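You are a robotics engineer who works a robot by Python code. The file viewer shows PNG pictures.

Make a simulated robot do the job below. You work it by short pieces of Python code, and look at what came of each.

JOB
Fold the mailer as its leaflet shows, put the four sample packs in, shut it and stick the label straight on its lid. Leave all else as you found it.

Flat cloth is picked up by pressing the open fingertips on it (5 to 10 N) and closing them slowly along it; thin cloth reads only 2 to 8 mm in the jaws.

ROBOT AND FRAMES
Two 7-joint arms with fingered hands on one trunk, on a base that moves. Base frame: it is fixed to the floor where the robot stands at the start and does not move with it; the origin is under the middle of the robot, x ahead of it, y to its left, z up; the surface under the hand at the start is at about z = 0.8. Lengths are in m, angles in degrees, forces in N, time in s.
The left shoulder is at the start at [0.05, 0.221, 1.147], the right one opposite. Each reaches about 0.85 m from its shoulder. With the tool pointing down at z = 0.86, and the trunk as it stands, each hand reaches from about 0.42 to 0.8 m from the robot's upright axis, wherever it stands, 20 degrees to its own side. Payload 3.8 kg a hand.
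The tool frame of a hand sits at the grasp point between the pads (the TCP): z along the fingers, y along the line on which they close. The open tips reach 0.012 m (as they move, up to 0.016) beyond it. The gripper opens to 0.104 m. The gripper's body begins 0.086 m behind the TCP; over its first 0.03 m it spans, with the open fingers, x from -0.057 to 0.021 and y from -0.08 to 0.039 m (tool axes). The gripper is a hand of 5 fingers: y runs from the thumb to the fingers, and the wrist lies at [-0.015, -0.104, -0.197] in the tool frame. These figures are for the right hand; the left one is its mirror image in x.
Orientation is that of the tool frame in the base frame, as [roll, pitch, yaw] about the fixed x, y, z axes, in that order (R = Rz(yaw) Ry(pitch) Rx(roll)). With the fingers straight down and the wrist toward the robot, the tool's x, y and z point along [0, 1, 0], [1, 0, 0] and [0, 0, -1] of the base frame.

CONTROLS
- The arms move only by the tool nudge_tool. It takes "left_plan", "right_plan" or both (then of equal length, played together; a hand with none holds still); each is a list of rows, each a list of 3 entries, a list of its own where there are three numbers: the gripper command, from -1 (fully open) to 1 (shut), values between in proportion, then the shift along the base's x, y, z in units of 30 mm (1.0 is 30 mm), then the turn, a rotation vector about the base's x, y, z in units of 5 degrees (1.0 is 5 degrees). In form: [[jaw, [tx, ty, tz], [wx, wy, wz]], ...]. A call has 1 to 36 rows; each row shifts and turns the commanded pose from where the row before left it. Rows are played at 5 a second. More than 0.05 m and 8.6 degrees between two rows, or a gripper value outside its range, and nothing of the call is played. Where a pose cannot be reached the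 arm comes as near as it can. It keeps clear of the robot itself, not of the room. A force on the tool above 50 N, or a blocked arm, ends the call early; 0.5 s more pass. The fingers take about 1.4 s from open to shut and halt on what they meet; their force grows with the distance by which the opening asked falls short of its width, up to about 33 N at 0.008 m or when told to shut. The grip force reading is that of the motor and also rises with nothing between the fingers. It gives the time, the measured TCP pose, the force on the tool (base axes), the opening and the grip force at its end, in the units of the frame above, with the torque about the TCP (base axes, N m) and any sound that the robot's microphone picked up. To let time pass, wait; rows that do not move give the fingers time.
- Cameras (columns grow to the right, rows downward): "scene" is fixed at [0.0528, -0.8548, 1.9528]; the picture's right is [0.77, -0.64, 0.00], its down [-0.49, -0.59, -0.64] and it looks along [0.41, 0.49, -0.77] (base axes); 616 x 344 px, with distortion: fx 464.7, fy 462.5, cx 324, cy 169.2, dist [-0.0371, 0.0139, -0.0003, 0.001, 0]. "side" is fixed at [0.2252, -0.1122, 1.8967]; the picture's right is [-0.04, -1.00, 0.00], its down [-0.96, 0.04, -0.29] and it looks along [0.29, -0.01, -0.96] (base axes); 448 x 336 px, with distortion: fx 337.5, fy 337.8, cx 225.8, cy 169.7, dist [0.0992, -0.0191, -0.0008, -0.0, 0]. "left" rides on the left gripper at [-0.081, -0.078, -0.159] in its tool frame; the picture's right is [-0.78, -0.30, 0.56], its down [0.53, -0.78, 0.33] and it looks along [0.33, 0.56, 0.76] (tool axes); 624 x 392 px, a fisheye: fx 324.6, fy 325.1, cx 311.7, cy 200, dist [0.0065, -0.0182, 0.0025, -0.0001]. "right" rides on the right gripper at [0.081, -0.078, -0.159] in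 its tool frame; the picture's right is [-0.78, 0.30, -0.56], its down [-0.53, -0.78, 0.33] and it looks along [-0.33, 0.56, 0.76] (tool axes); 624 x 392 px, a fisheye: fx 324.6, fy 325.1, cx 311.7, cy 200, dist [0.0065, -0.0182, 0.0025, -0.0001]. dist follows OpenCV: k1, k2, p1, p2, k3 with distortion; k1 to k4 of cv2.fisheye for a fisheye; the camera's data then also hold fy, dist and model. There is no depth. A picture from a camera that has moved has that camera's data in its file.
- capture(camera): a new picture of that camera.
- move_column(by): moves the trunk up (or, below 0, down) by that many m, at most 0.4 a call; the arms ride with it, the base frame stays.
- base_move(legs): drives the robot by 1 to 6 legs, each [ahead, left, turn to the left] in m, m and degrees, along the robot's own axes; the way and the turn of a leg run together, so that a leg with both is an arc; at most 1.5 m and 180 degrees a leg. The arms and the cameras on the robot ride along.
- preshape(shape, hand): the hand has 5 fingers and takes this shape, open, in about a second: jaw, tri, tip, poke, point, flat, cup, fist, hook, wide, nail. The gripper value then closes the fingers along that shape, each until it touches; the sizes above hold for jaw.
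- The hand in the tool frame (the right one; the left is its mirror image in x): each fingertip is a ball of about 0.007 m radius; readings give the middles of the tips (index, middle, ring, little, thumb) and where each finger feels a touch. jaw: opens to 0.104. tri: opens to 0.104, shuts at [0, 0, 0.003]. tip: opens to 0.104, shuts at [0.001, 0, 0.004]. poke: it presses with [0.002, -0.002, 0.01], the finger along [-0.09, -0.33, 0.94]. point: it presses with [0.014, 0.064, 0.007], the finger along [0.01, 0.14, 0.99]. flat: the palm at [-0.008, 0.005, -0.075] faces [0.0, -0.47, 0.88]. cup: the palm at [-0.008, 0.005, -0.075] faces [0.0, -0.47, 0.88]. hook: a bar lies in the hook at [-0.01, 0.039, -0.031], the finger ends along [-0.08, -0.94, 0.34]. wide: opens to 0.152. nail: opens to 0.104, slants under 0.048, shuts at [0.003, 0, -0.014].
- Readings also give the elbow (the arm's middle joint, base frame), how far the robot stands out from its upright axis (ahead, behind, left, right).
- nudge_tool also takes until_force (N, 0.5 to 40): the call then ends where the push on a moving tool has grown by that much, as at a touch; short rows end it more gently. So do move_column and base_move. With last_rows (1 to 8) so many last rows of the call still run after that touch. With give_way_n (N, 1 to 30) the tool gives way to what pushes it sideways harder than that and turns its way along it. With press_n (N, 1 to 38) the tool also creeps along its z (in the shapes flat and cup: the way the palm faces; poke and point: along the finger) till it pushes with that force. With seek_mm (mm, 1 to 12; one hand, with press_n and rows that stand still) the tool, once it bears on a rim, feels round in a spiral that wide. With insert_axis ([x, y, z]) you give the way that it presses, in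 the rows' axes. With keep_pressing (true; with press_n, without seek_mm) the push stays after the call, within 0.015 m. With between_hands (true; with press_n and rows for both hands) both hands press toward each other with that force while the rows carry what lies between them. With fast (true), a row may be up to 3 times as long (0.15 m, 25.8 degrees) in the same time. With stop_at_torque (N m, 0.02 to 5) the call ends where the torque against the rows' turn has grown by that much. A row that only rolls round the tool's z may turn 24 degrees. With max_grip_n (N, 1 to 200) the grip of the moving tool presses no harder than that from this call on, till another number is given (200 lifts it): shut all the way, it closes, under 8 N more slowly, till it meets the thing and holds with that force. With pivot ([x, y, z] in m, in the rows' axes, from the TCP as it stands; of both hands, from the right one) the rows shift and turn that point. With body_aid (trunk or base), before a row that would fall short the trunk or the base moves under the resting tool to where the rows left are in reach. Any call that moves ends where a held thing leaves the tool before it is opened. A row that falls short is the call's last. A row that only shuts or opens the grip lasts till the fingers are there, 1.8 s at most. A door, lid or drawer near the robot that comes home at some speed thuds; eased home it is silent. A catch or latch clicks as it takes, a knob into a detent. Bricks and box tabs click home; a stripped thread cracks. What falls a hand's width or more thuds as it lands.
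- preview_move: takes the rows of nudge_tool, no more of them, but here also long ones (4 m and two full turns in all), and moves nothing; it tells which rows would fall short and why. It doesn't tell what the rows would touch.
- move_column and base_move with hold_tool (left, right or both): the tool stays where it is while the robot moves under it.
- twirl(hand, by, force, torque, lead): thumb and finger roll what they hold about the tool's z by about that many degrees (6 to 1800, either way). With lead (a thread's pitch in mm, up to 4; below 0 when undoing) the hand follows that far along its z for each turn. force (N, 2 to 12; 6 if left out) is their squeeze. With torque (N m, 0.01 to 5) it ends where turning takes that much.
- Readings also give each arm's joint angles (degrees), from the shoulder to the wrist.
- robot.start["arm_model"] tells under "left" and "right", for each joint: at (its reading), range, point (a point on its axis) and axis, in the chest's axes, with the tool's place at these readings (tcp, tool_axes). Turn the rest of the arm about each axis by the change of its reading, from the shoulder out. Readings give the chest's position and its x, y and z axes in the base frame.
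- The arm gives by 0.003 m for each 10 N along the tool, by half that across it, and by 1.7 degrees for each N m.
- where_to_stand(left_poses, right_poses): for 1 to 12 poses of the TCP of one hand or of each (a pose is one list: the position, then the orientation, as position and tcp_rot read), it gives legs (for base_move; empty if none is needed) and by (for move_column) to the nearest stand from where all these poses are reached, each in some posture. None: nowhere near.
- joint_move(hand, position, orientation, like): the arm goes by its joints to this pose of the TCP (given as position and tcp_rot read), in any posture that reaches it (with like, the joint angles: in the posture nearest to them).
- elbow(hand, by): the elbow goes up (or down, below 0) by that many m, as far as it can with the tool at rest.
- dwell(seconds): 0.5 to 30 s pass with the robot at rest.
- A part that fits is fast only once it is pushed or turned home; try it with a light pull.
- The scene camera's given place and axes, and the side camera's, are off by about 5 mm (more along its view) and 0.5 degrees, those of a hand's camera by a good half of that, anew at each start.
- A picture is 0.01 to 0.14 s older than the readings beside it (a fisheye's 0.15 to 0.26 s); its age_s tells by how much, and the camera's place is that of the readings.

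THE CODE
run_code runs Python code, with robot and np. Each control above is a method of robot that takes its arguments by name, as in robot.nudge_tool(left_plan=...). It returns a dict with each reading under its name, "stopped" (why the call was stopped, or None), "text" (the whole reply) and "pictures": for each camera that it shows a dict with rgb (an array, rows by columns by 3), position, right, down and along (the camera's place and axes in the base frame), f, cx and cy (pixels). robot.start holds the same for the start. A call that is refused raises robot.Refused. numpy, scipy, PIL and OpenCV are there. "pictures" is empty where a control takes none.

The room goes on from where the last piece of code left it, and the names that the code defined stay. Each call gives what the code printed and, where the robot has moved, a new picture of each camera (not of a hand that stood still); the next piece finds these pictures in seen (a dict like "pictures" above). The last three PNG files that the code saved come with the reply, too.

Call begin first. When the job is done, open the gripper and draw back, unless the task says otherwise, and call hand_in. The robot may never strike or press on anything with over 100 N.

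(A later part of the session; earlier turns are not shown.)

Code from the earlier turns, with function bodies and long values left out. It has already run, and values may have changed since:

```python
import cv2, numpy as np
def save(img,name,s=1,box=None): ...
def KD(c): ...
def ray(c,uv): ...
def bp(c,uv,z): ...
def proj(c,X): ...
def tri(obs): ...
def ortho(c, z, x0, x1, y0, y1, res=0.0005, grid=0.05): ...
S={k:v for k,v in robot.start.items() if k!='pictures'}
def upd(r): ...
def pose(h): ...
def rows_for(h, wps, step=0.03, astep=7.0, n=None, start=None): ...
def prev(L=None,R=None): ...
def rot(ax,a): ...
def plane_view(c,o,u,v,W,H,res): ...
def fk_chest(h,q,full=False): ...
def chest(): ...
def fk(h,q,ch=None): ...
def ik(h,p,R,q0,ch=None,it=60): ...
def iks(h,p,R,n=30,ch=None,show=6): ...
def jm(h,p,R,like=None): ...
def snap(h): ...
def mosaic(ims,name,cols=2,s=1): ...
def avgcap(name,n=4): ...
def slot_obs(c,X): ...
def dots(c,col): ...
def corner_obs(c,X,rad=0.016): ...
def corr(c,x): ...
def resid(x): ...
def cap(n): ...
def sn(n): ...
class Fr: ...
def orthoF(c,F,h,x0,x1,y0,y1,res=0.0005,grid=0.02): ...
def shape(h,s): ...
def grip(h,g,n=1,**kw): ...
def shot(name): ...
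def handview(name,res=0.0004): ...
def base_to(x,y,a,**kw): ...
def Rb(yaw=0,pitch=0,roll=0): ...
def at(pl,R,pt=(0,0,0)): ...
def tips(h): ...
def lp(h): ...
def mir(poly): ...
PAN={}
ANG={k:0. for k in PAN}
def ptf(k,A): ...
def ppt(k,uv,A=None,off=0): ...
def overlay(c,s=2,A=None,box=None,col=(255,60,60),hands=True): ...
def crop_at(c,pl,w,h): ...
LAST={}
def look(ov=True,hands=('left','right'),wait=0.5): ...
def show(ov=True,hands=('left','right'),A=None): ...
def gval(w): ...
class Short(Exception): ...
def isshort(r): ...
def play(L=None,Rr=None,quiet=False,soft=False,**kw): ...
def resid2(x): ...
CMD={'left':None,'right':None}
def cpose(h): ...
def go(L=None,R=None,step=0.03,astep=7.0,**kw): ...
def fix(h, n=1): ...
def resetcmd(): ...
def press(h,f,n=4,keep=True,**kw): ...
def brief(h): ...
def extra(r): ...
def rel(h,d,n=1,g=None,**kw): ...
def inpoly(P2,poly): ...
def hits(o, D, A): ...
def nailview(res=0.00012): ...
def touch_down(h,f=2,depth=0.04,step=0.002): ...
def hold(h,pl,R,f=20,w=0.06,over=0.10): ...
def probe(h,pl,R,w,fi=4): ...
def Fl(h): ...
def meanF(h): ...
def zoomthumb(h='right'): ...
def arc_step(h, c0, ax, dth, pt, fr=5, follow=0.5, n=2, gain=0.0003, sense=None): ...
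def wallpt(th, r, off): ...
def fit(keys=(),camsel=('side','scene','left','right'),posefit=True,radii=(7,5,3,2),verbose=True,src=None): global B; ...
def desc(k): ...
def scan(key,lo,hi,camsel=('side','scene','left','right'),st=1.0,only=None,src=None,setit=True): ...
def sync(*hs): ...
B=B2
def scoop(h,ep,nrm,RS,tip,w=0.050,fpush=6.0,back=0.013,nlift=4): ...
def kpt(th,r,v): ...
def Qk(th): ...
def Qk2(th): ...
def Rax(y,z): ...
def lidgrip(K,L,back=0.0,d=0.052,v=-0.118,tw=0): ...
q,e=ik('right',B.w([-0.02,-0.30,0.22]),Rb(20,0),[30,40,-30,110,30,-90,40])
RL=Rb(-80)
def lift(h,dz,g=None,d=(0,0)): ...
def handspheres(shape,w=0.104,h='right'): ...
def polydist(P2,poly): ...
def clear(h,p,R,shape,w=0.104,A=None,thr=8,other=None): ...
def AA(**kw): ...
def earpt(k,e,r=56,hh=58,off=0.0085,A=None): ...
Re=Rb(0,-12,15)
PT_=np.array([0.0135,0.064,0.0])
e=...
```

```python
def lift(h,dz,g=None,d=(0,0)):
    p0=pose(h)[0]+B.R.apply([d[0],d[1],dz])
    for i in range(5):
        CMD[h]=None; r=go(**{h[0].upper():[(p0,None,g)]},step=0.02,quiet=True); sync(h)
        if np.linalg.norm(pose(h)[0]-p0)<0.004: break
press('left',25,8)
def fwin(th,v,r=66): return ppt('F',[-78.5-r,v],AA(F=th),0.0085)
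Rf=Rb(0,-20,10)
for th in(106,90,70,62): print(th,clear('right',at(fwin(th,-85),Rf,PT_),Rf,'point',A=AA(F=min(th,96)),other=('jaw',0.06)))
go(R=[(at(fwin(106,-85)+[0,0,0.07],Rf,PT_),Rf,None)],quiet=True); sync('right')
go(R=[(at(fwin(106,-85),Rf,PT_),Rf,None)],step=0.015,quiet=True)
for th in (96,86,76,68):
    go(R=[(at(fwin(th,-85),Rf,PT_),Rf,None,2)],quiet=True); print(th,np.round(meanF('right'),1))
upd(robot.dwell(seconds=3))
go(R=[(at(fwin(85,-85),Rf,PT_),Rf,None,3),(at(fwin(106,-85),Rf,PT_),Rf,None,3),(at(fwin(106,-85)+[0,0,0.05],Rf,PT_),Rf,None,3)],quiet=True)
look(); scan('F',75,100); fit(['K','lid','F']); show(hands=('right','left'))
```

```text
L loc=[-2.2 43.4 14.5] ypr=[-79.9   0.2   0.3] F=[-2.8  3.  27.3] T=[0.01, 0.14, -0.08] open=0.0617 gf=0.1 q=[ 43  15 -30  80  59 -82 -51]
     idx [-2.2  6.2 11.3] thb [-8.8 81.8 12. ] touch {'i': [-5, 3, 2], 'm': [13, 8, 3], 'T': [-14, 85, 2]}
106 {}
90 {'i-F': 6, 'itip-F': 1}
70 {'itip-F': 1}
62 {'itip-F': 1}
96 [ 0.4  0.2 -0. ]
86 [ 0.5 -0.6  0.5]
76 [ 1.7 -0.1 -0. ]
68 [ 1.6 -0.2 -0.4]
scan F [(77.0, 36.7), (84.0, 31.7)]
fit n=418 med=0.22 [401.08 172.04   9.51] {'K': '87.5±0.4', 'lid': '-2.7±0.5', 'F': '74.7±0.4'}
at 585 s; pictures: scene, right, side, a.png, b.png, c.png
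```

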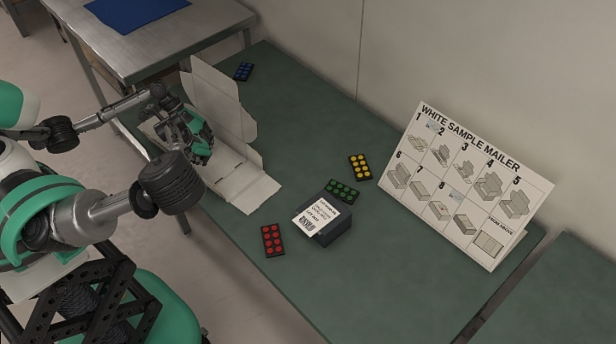

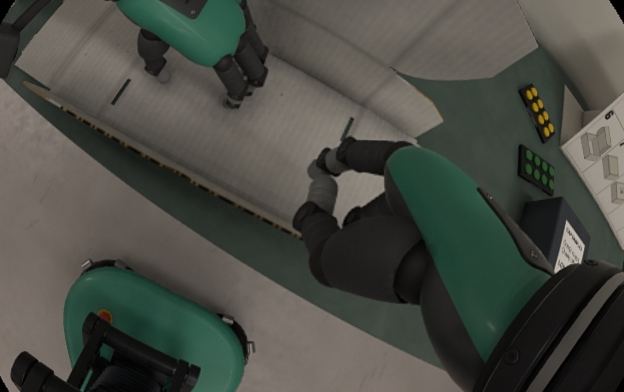

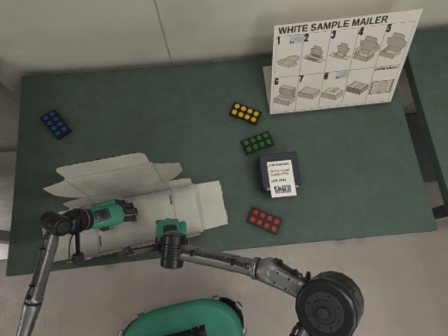

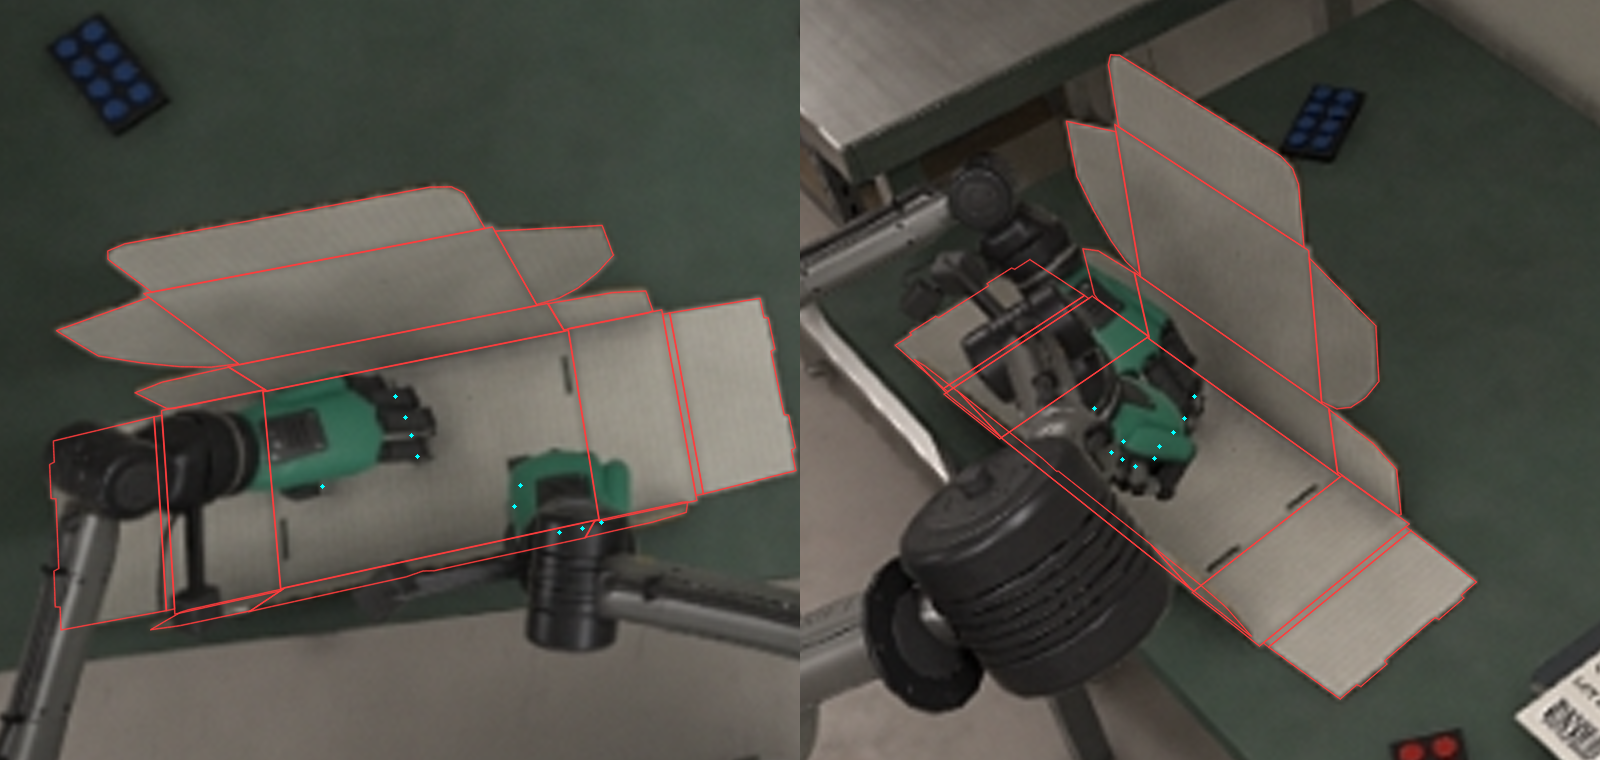

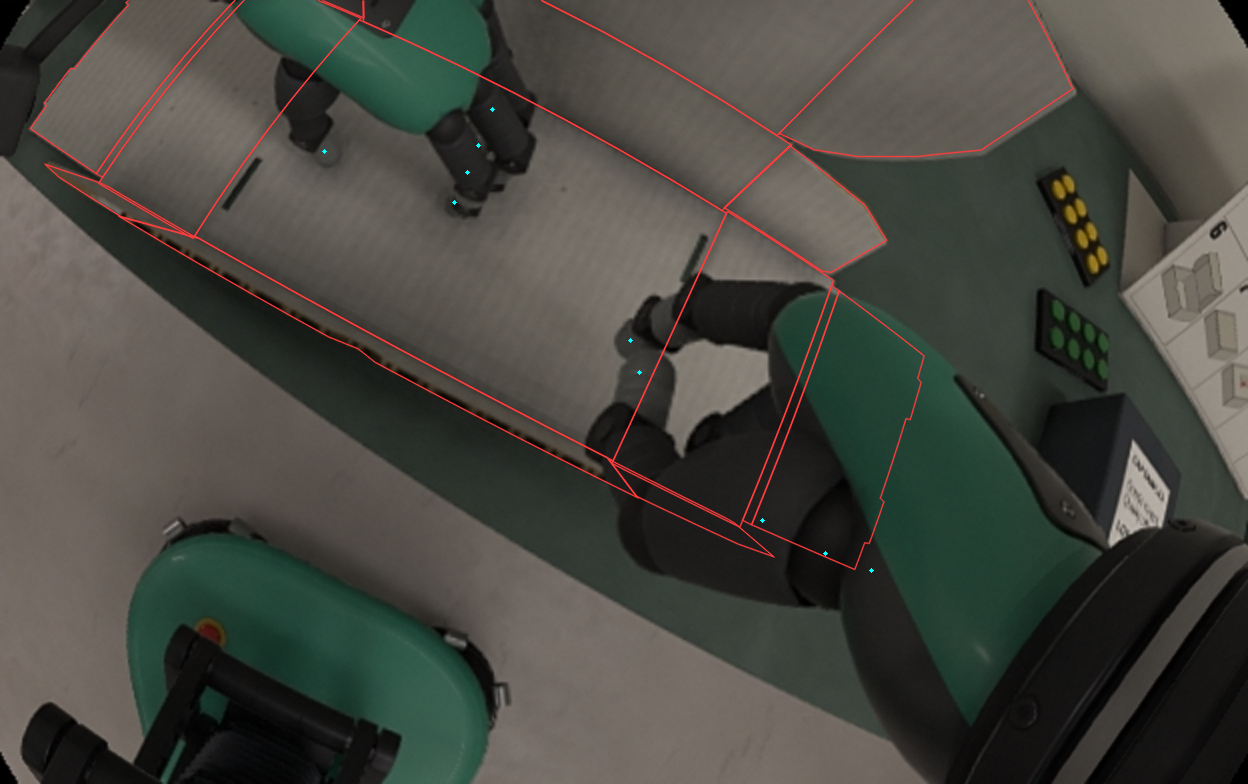

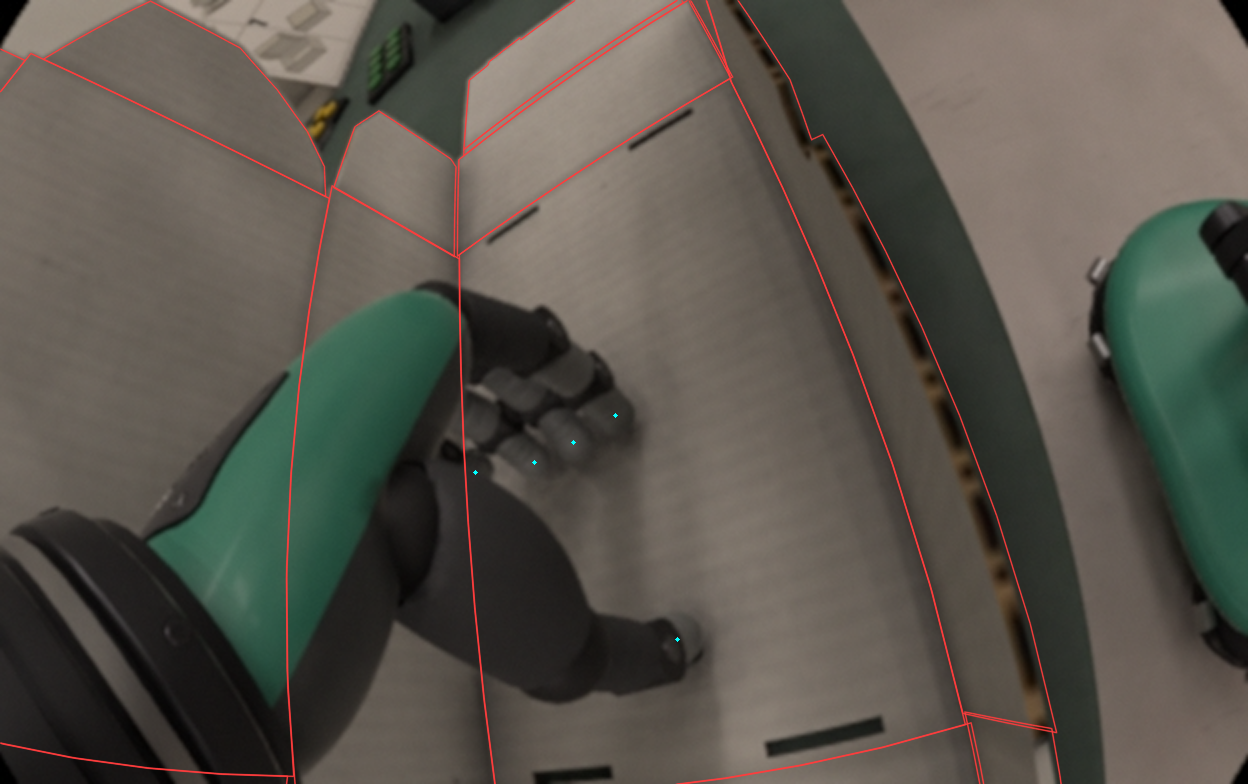

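```python
ANG['F']=77
def fold_ear(h,k,Re,emax=122,hold_s=8,e0=0,Aw=None,r=56,hh=56):
    K=h[0].upper(); tip=PT_*([1,1,1] if h=='right' else [-1,1,1]); A=dict(ANG); A.update(Aw or {})
    p0=earpt(k,e0-14,r+4,hh,A=ANG)
    go(**{K:[(at(p0+[0,(0.03 if h=='left' else -0.03),0.07],Re,tip),Re,None)]},quiet=True); sync(h)
    go(**{K:[(at(p0,Re,tip),Re,None)]},step=0.015,quiet=True)
    for e in list(np.arange(e0+5,emax-4,12))+[emax]:
        go(**{K:[(at(earpt(k,e,r,hh,A=A),Re,tip),Re,None,2)]},quiet=True); F=Fl(h); print(int(e),np.round(F,1),end=' | ')
        if np.linalg.norm(F)>9: break
    print(); upd(robot.dwell(seconds=hold_s)); brief(h)
    ANG[k]=e; look(wait=0); MID=dict(LAST); save(overlay(LAST[h]),'d.png')
    go(**{K:[(at(earpt(k,x,r,hh,A=A),Re,tip),Re,None,2) for x in(emax-15,emax-30,emax-45,emax-58)]},quiet=True)
    go(**{K:[(at(earpt(k,emax-58,r,hh,A=A)+[0,0,0.05],Re,tip),Re,None)]},step=0.015,quiet=True)
    return MID
go(R=[(at([0.0,-0.22,0.14],Re,PT_),Re,None)],quiet=True)
MID=fold_ear('right','eKR',Re,Aw={'K':89})
ANG['eKR']=86; look(); scan('eKR',60,115); scan('K',78,98); fit(['K','lid','eKR']); show(hands=('right','left'))
```

```text
5 [-0.  -0.2  0.4] | 17 [-0.1  0.2  0.2] | 29 [ 3.4 -0.2 -1.2] | 41 [ 6.5 -5.2 -1.4] | 53 [ 8.  -8.6  1.2] | 
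  R loc=[ -18.2 -176.6   69. ] ypr=[ -1.3 -11.5  14.7] F=[ 4.9 -5.8  1.6] T=[-0.04, -0.15, -0.42] open=0.0960 gf=0.0 q=[-53 132  37 108  80 -32  71]
     idx [  43.4 -164.5   60.2] thb [  18.6 -166.5   92.5] touch {'i': [38, -162, 59]}
scan eKR [(60.0, 6.6), (99.0, 5.8), (74.0, 4.1)]
scan K [(90.0, 26.7), (97.0, 25.8)]
fit n=236 med=0.31 [384.71 186.46   0.72] {'K': '89.6±0.6', 'lid': '-1.3±0.7', 'eKR': '19.7±1.1'}
at 607 s; pictures: scene, right, side, a.png, b.png, c.png
```

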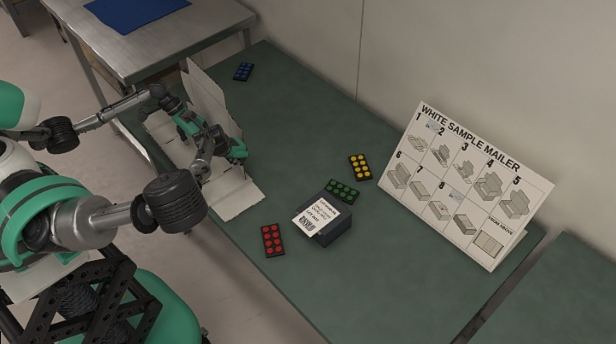

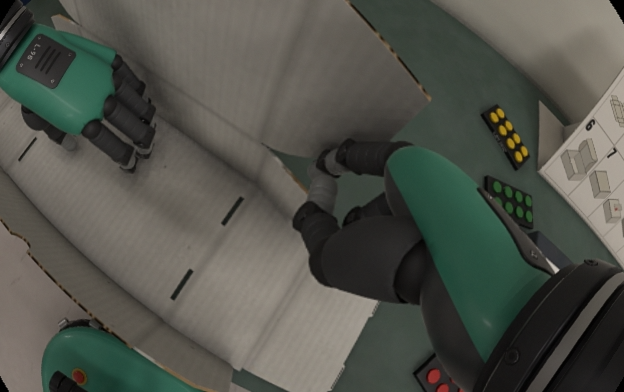

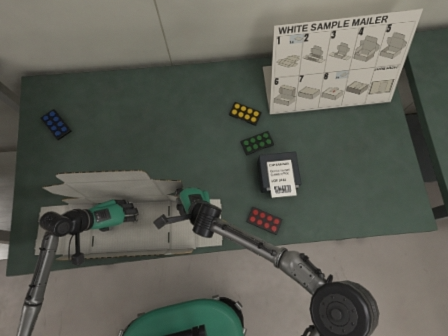

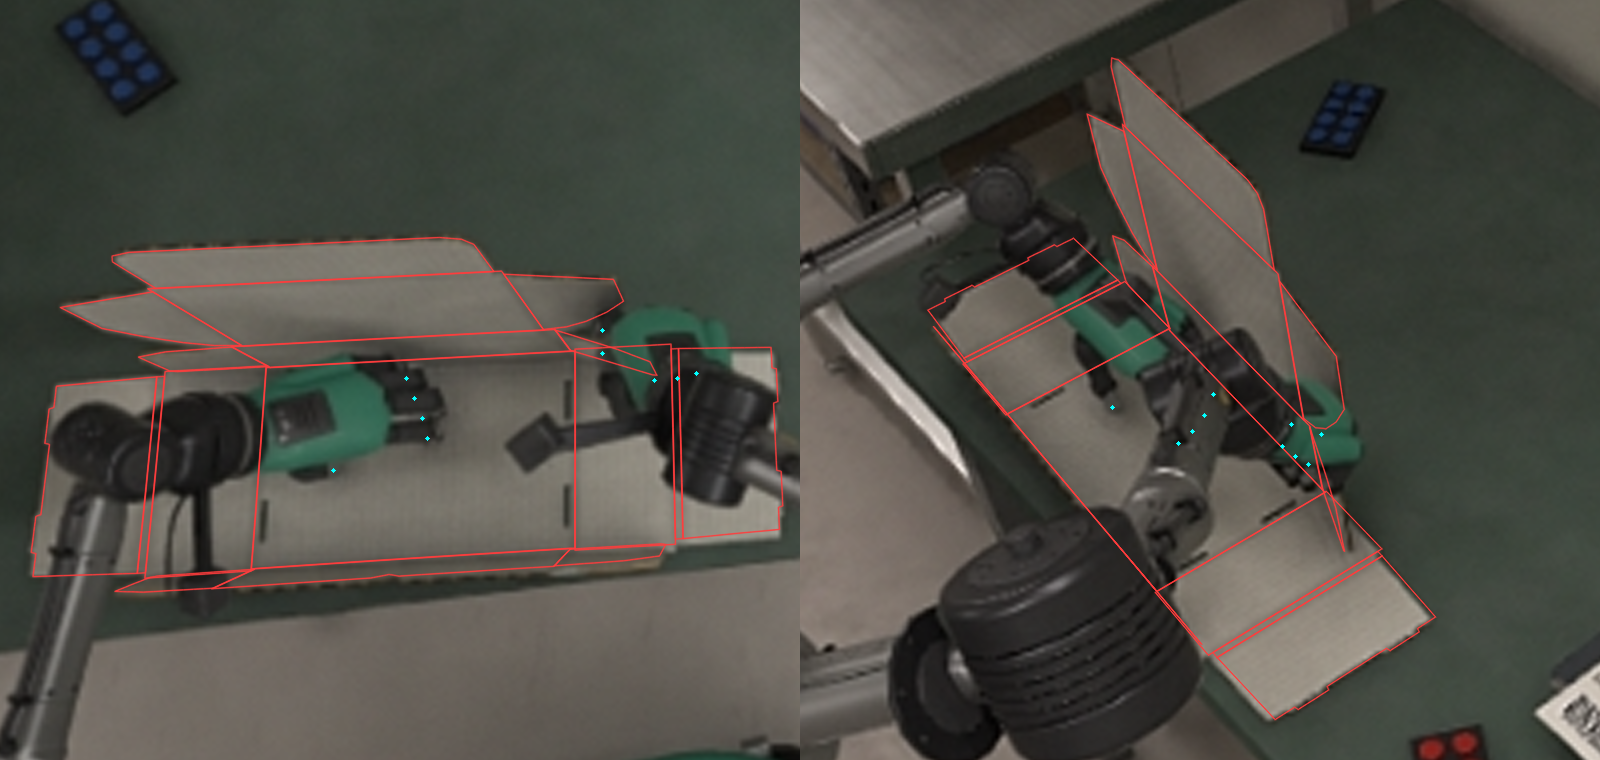

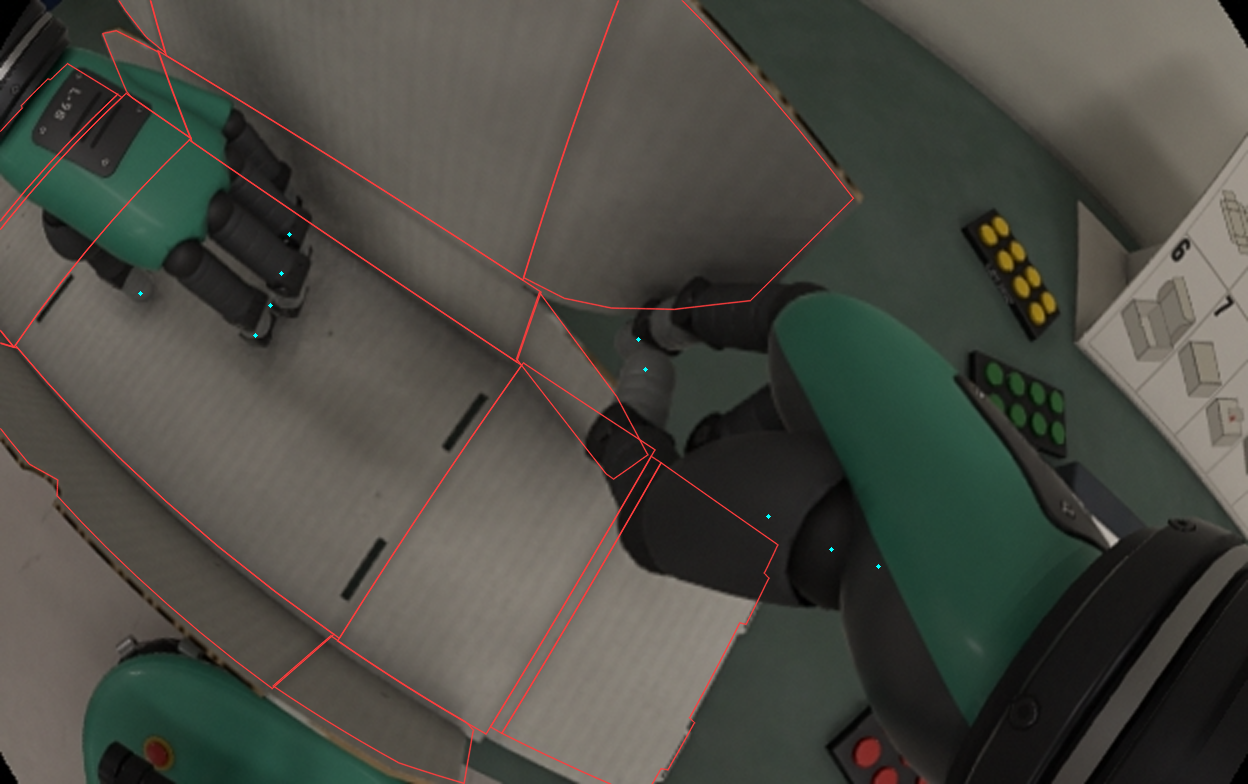

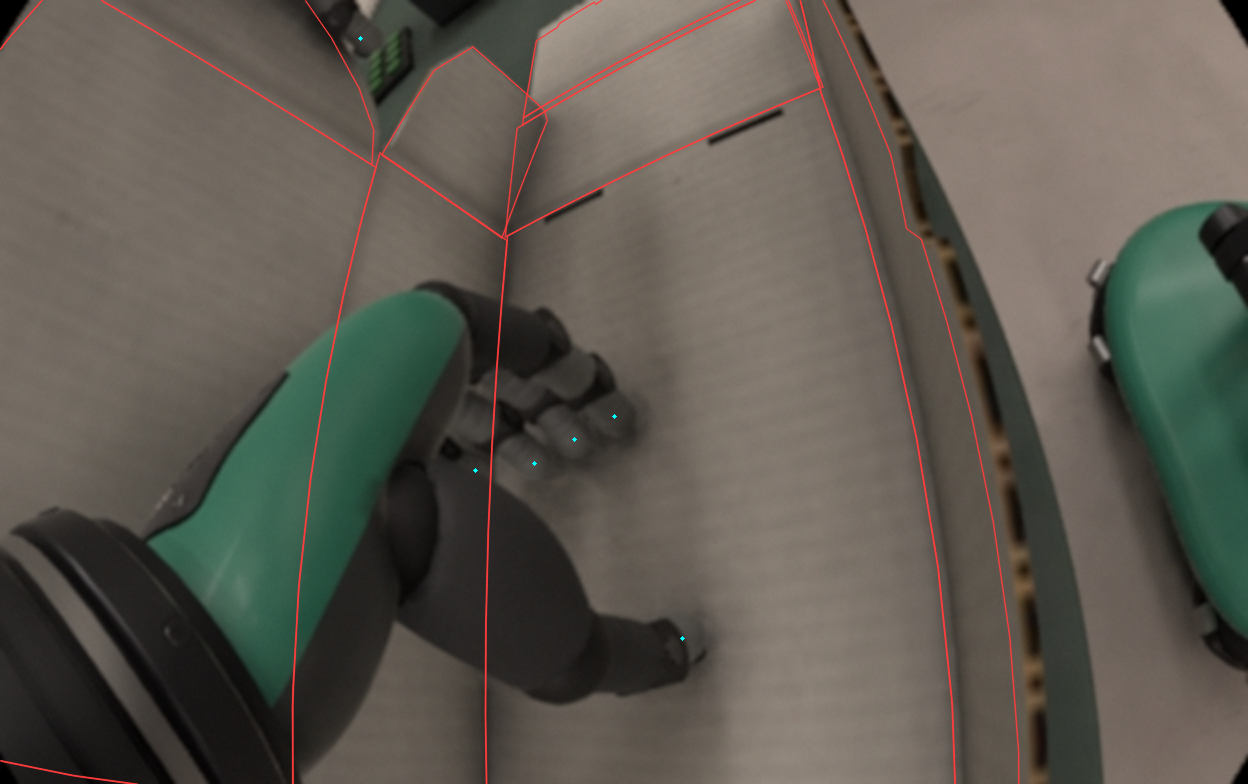

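```python
sync('right'); lift('right',0.02,d=(0.005,-0.09))
lift('left',0.012)
look(); scan('F',60,95); fit(['K','lid','eKR'])
base_to(-0.085,0.165,2.0,hold_tool='left'); sync(); brief('left')
look(); scan('F',60,95); fit(['K','lid','eKR'])
def worst(c,ign=()):
    v=[x for k,x in c.items() if not any(k.startswith(i) for i in ign)]
    return min(v) if v else 99
def best_orient(h,k,e,r,hh,A,cands,ign,shape='point',tip=None):
    tip=PT_*([1,1,1] if h=='right' else [-1,1,1]); out=[]
    for y,p,ro in cands:
        Q=Rb(y,p,ro); c=clear(h,at(earpt(k,e,r,hh,A=A),Q,tip),Q,shape,A={**A,k:max(e,0)},thr=25)
        out.append((worst(c,ign),(y,p,ro)))
    return out
for k,es in(('eKR',(10,30,50,70,90,105,122)),('eFR',(-10,10,40,70,100,122))):
    for e in es:
        A=AA(F=88,K=89,eKR=86 if k=='eFR' else e,eFR=e if k=='eFR' else 0)
        o=best_orient('right',k,e,64,24,A,[(y,15,0) for y in range(0,136,15)],('itip-'+k,'itip-table','itip-o','itip-floor'))
        print(k,e,[(a[1][0],a[0]) for a in o])
```

```text
scan F [(73.0, 37.0), (83.0, 24.3)]
fit n=379 med=0.24 [383.29 185.68   0.18] {'K': '90.0±0.4', 'lid': '-2.2±0.5', 'eKR': '15.6±1.0'}
base [-0.0807, 0.1617, 2.3]
  L loc=[ 7.6 27.7 25.2] ypr=[-70.8  -0.    0. ] F=[ 0.4 -0.2 -0.3] T=[0.01, -0.01, 0.02] open=0.0595 gf=0.1 q=[ 32  19 -30 101  53 -83 -35]
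     idx [13.5 -8.8 21.3] thb [-4.8 63.8 22.5] touch {}
scan F [(75.0, 40.3), (84.0, 28.9)]
fit n=415 med=0.24 [382.99 185.66   0.14] {'K': '89.6±0.3', 'lid': '-1.8±0.5', 'eKR': '12.5±0.8'}
eKR 10 [(0, -8), (15, -7), (30, -8), (45, -7), (60, -4), (75, -1), (90, 1), (105, 2), (120, 3), (135, 4)]
eKR 30 [(0, -7), (15, -8), (30, -6), (45, -3), (60, 0), (75, 2), (90, 3), (105, 4), (120, 4), (135, 4)]
eKR 50 [(0, -7), (15, -5), (30, -2), (45, 1), (60, 2), (75, 3), (90, 4), (105, 4), (120, 4), (135, 4)]
eKR 70 [(0, -14), (15, -11), (30, 2), (45, 3), (60, 3), (75, 4), (90, 4), (105, 5), (120, 4), (135, 0)]
eKR 90 [(0, -12), (15, -14), (30, -6), (45, 4), (60, 4), (75, 5), (90, 5), (105, 4), (120, -4), (135, -13)]
eKR 105 [(0, -12), (15, -14), (30, -9), (45, 4), (60, 5), (75, 5), (90, 4), (105, -2), (120, -12), (135, -15)]
eKR 122 [(0, -14), (15, -15), (30, -6), (45, 5), (60, 5), (75, 4), (90, -2), (105, -15), (120, -15), (135, -16)]
eFR -10 [(0, 15), (15, 15), (30, 14), (45, 14), (60, 13), (75, 12), (90, 9), (105, 5), (120, 0), (135, -5)]
eFR 10 [(0, 4), (15, 4), (30, 4), (45, 3), (60, 2), (75, 1), (90, 0), (105, -2), (120, -5), (135, -8)]
eFR 40 [(0, 4), (15, 4), (30, 4), (45, 4), (60, 4), (75, 3), (90, 2), (105, 1), (120, 0), (135, -2)]
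eFR 70 [(0, 2), (15, 3), (30, 4), (45, 4), (60, 4), (75, 4), (90, 4), (105, 3), (120, 3), (135, 1)]
eFR 100 [(0, -7), (15, -1), (30, 2), (45, 3), (60, 4), (75, 5), (90, 5), (105, 5), (120, -5), (135, -16)]
eFR 122 [(0, -8), (15, -7), (30, -7), (45, 2), (60, 3), (75, 4), (90, 1), (105, -6), (120, -14), (135, -16)]
at 616 s; pictures: scene, right, left, side, a.png, b.png, c.png
```

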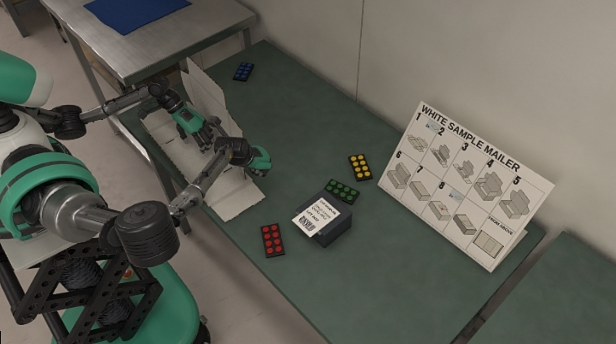

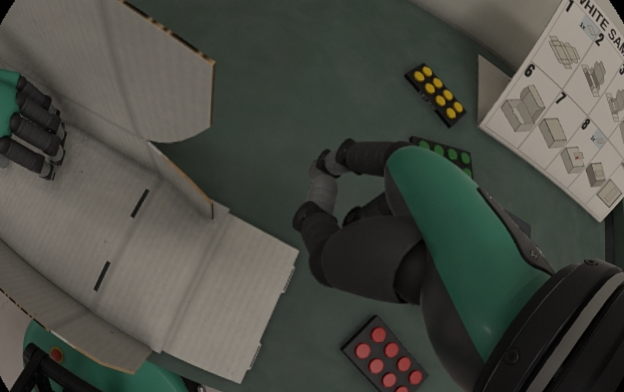

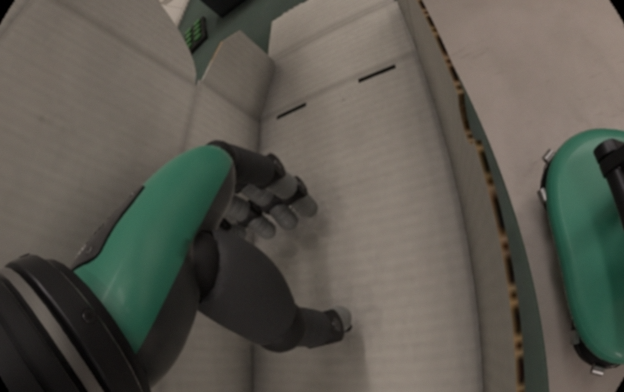

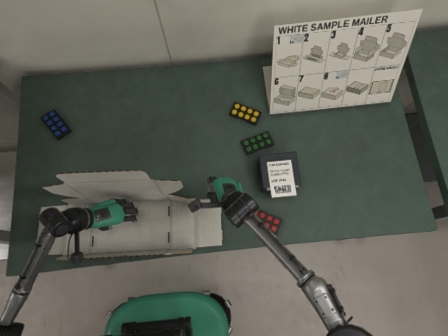

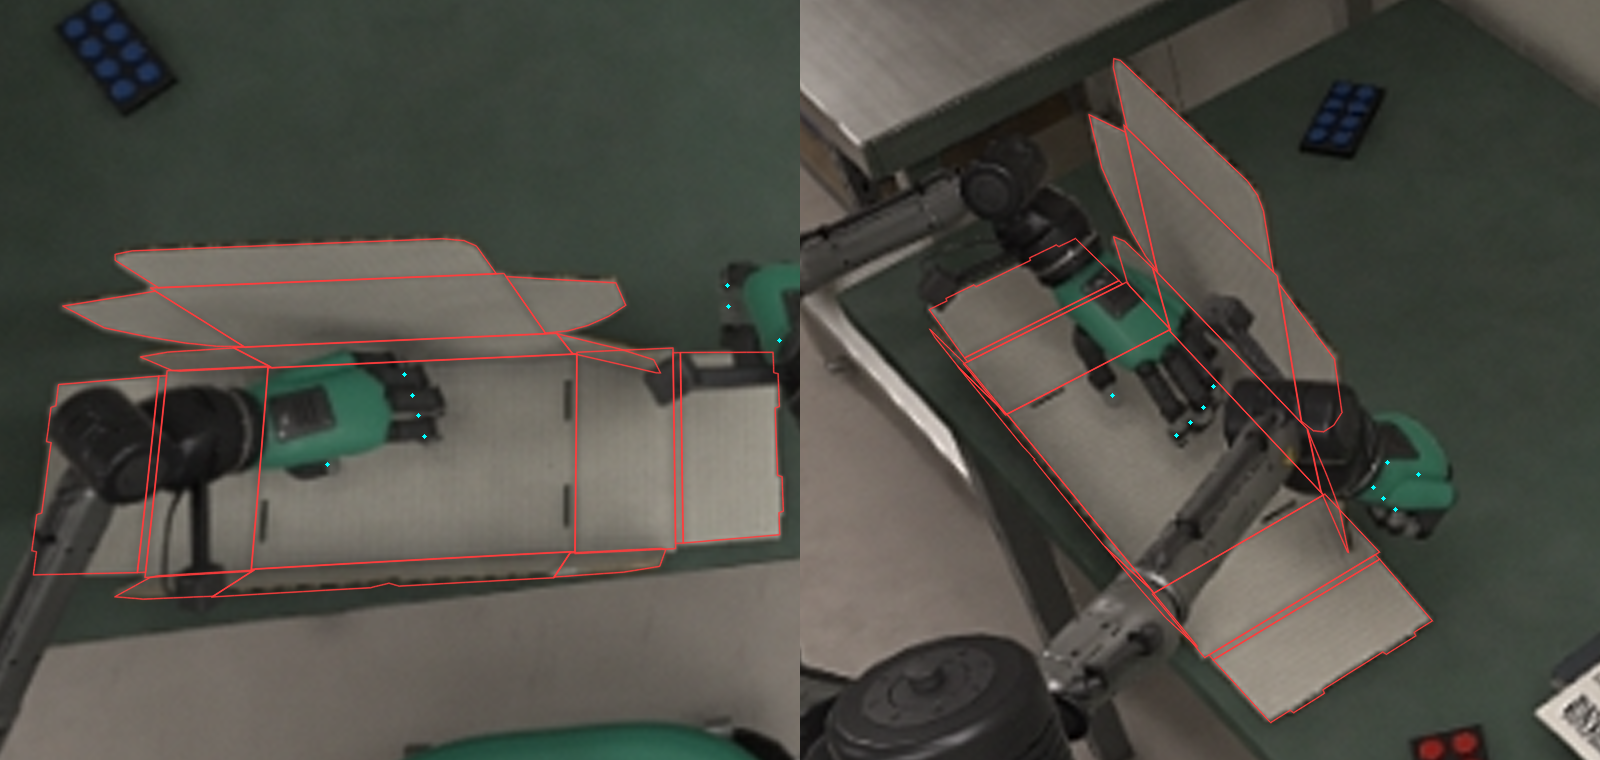

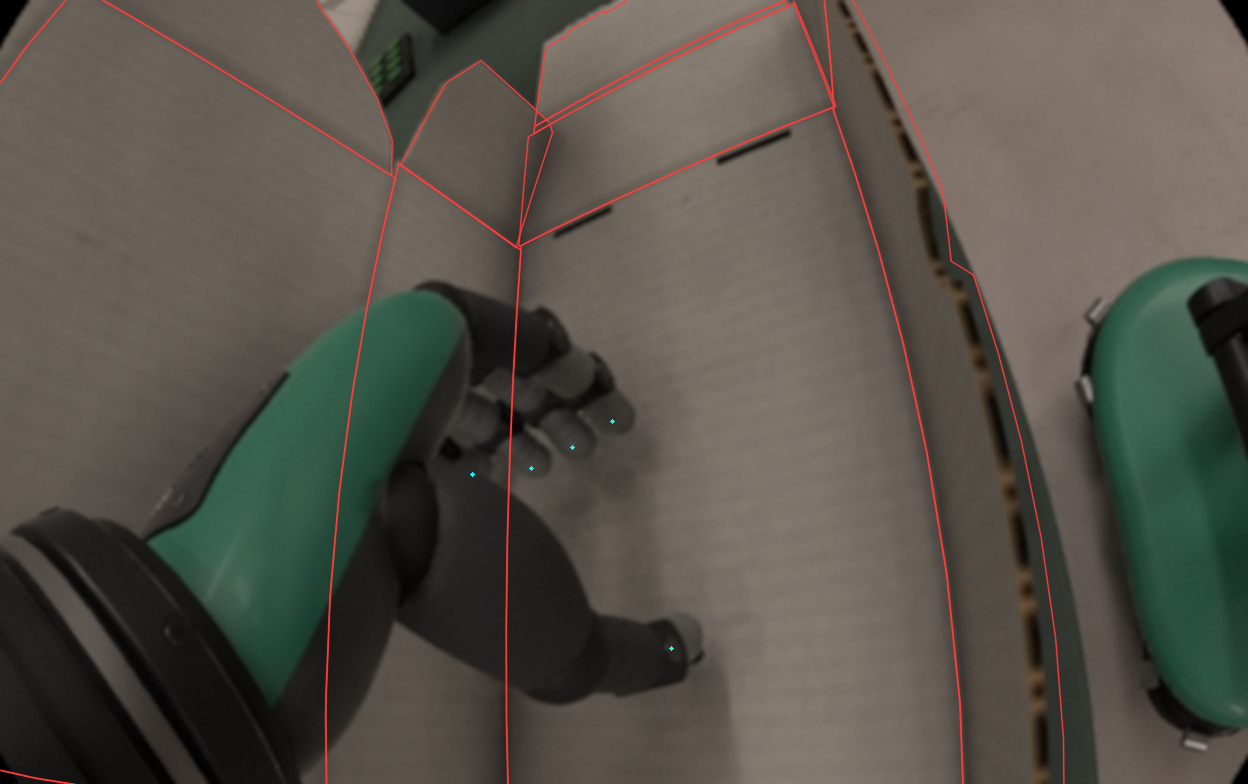

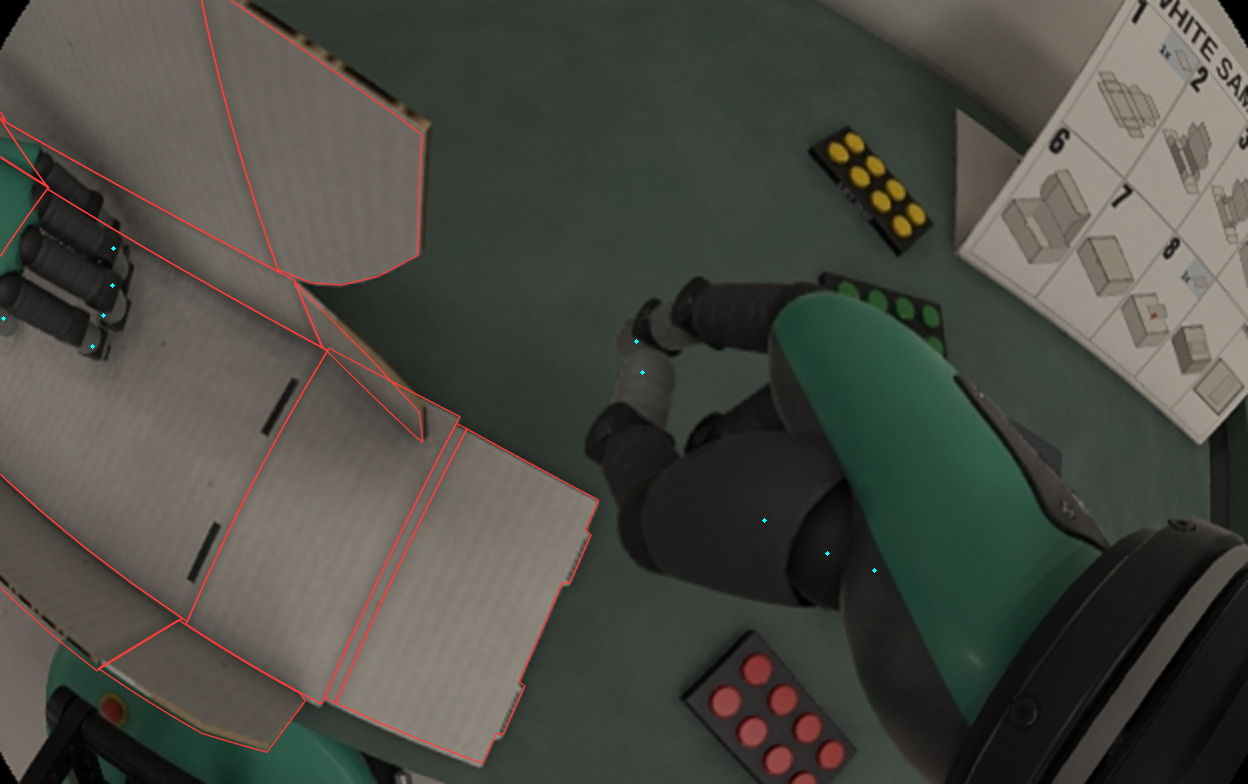

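```python
ANG['F']=77
def rehold(h,pl,R,f=28,w=0.065):
    if pose(h)[0][2]<0.82: lift(h,0.012)
    go(**{h[0].upper():[(at([pl[0],pl[1],0.027],R),R,gval(w))]},step=0.01,quiet=True); sync(h)
    touch_down(h,3,0.025,0.003); press(h,f,8)
rehold('left',[-0.008,0.02],Rb(-82))
def ear_yaw(k,e):
    y=np.interp(e,[30,70,122],[98,78,62]) if k[1]=='K' else np.interp(e,[10,70,122],[30,55,70])
    return y if k[2]=='R' else -y
def fold_ear(h,k,emax=122,hold_s=8,Aw=None,r=63,hh=24,fmax=5):
    K=h[0].upper(); tip=PT_*([1,1,1] if h=='right' else [-1,1,1]); A=dict(ANG); A.update(Aw or {}); e0=ANG[k]
    def wp(e,n=2,dz=0,rr=r,A=A):
        Q=Rb(ear_yaw(k,e),15); return (at(earpt(k,e,rr,hh,A=A)+[0,0,dz],Q,tip),Q,None,n)
    w0=wp(e0-12,A=ANG); sg=1 if h=='left' else -1
    go(**{K:[(w0[0]+B.R.apply([0,0.06*sg,0.075]),w0[1],None)]},quiet=True); sync(h)
    go(**{K:[(w0[0]+B.R.apply([0,0.04*sg,0.0]),w0[1],None),w0[:3]]},step=0.015,quiet=True)
    es=[e0-12]; ok=True
    for e in list(np.arange(e0+5,emax-4,10))+[emax]:
        go(**{K:[wp(e)]},quiet=True); F=Fl(h); es.append(e); print(int(e),np.round(F,1),end=' | ')
        if np.linalg.norm(F)>fmax: ok=False; break
    print()
    if ok: upd(robot.dwell(seconds=hold_s))
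    brief(h); ANG[k]=es[-1]; look(wait=0); save(overlay(LAST[h]),'d.png')
    back=[x for x in es[::-1][1:] if x>es[-1]-62]
    go(**{K:[wp(x,1) for x in back]},quiet=True)
    w=wp(back[-1]); go(**{K:[(w[0]+B.R.apply([0,0.05*sg,0.01]),w[1],None),(w[0]+B.R.apply([0,0.07*sg,0.07]),w[1],None)]},step=0.015,quiet=True); sync(h)
    return ok
ok=fold_ear('right','eKR')
look(); scan('eKR',10,115); fit(['K','lid','eKR']); show(hands=('right','left'))
```

```text
STOPPED stopped in row 6 (left hand): the force on the tool changed by as much as was asked; the c
  L loc=[-8.5 17.9 13.8] ypr=[-81.9  -0.1   0.6] F=[-2.8  0.2 27.9] T=[0.24, 0.17, 0.0] open=0.0658 gf=10.6 q=[ 33  20 -32  99  58 -84 -45]
     idx [ -9.6 -20.8   9. ] thb [-14.2  59.   10.8] touch {'i': [-13, -24, 3], 'm': [4, -19, 2], 'T': [-20, 63, 3]}
  extra {'right hand out of reach, approached as far as the arm can': 'row 12 (row 12: joint 1, 5 at its end (1 is at the shoulder); short by 0.007 m and 6.0 degrees)'}
  R loc=[  86.5 -292.9  102.4] ypr=[70.6 10.5  8.1] F=[-0.3 -0.3  0.7] T=[-0.02, -0.01, -0.03] open=0.0960 gf=0.2 q=[-68 124  49  71 162 -59 -84]
     idx [  95.1 -231.9  115.9] thb [  81.5 -264.3  136.5] touch {}
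Traceback (most recent call last):
  File "code54", line 29, in <module>
    ok=fold_ear('right','eKR')
  File "code54", line 16, in fold_ear
    go(**{K:[(w0[0]+B.R.apply([0,0.06*sg,0.075]),w0[1],None)]},quiet=True); sync(h)
    ~~^^^^^^^^^^^^^^^^^^^^^^^^^^^^^^^^^^^^^^^^^^^^^^^^^^^^^^^^^^^^^^^^^^^^
  File "code17", line 32, in go
    r=play(rows['left'],rows['right'],**kw)
  File "code16", line 26, in play
    if isshort(r) and not soft: raise Short()
                                ^^^^^^^^^^^^^
Short
at 624 s; pictures: scene, right, left, side
```

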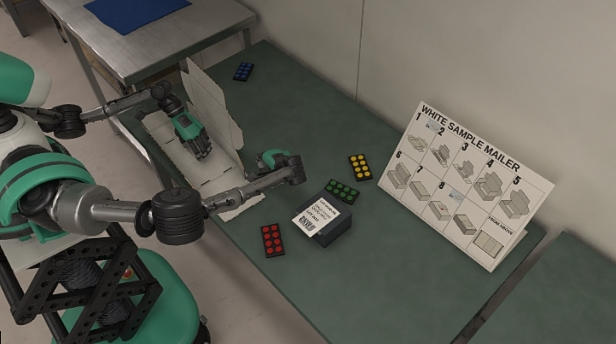

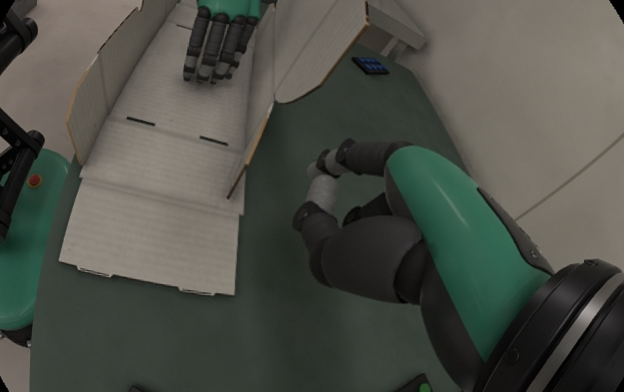

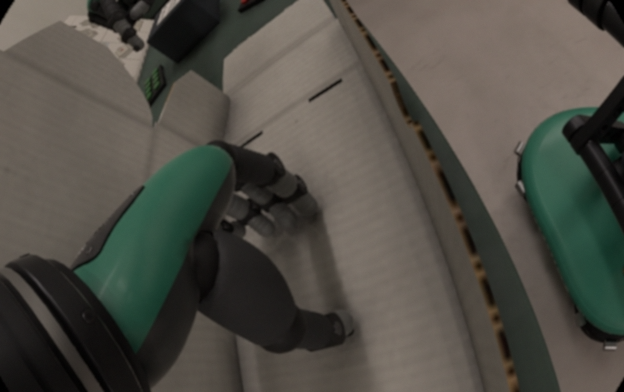

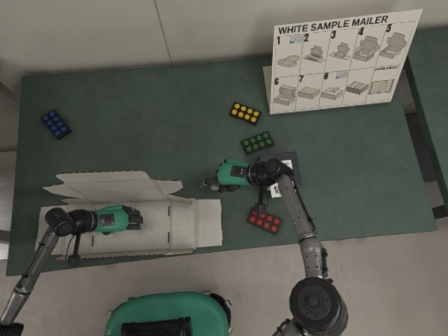

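```python
def repost(h,pl,R,like):
    q,e=ik(h,B.w(pl),R,like); print('ik',np.round(q),e)
    jm(h,B.w(pl),R,q); sync(h)
sync('right'); lift('right',0.09,d=(-0.03,-0.03))
repost('right',[0.04,-0.31,0.19],Rb(75,12),[50,35,-30,80,80,-70,-30])
```

```text
ik [ 42.  58. -13.  91. 105. -88. -56.] 0.00010649779287985844
  R loc=[  40.9 -310.3  190.9] ypr=[75.1 12.   0. ] F=[0.7 0.1 0.1] T=[-0.03, 0.01, 0.01] open=0.0960 gf=0.0 q=[ 42  57 -14  91 104 -88 -56]
     idx [  44.6 -248.8  204.2] thb [  29.8 -281.5  223.4] touch {}
  q [41.7, 57.4, -13.5, 90.8, 104.5, -87.9, -55.9]
at 630 s; pictures: scene, right, side
```

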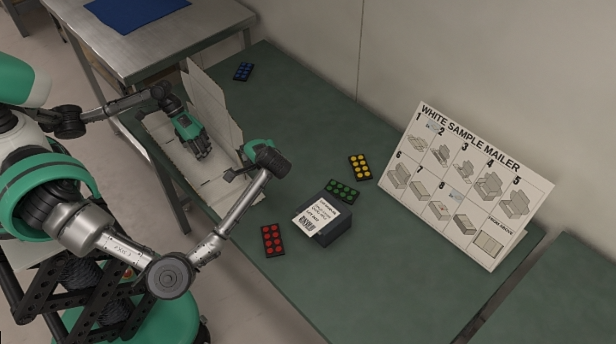

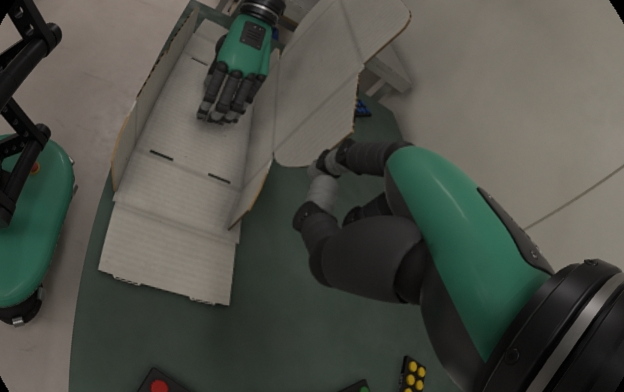

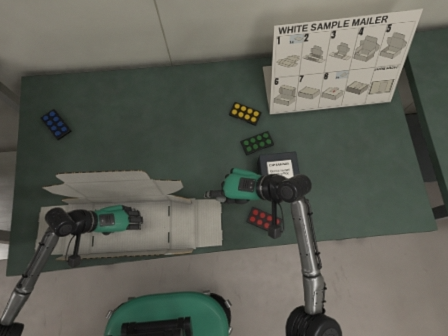

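```python
look(); fit(['K','lid','eKR'])
ok=fold_ear('right','eKR')
look(); scan('eKR',10,115); fit(['K','lid','eKR']); show(hands=('right','left'))
```

```text
fit n=434 med=0.23 [382.64 186.46   0.31] {'K': '88.7±0.4', 'lid': '-0.5±0.5', 'eKR': '12.2±0.7'}
17 [-0.1 -1.1  0. ] | 27 [-0.4  0.6  0.1] | 37 [ 0.8 -1.6 -0.8] | 47 [ 1.  -0.8  0.5] | 57 [-0.2 -1.  -0.4] | 67 [-0.2 -1.   0.8] | 77 [ 0.7 -0.1 -0.6] | 87 [ 1.2 -0.5 -0.3] | 97 [-0.5 -0.2 -1.1] | 107 [ 0.5 -1.4  0.4] | 117 [ 0.6 -0.9  0.4] | 122 [-0.8 -0.6  0. ] | 
  R loc=[   1.4 -153.1   10.1] ypr=[62.3 15.  -0.4] F=[-0.1 -0.1 -0.3] T=[0.04, 0.02, 0.02] open=0.0000 gf=0.2 q=[ 15  45 -21 110  76 -54 -40]
     idx [ 17.3 -91.2  27.7] thb [  -4.1 -124.    43.7] touch {'i': [24, -87, 25]}
scan eKR [(95.0, 14.2), (25.0, 7.5), (10.0, 6.5)]
fit n=396 med=0.22 [382.11 185.75   0.27] {'K': '85.6±0.4', 'lid': '-1.3±0.5', 'eKR': '94.3±0.6'}
at 659 s; pictures: scene, right, side, a.png, b.png, c.png
```

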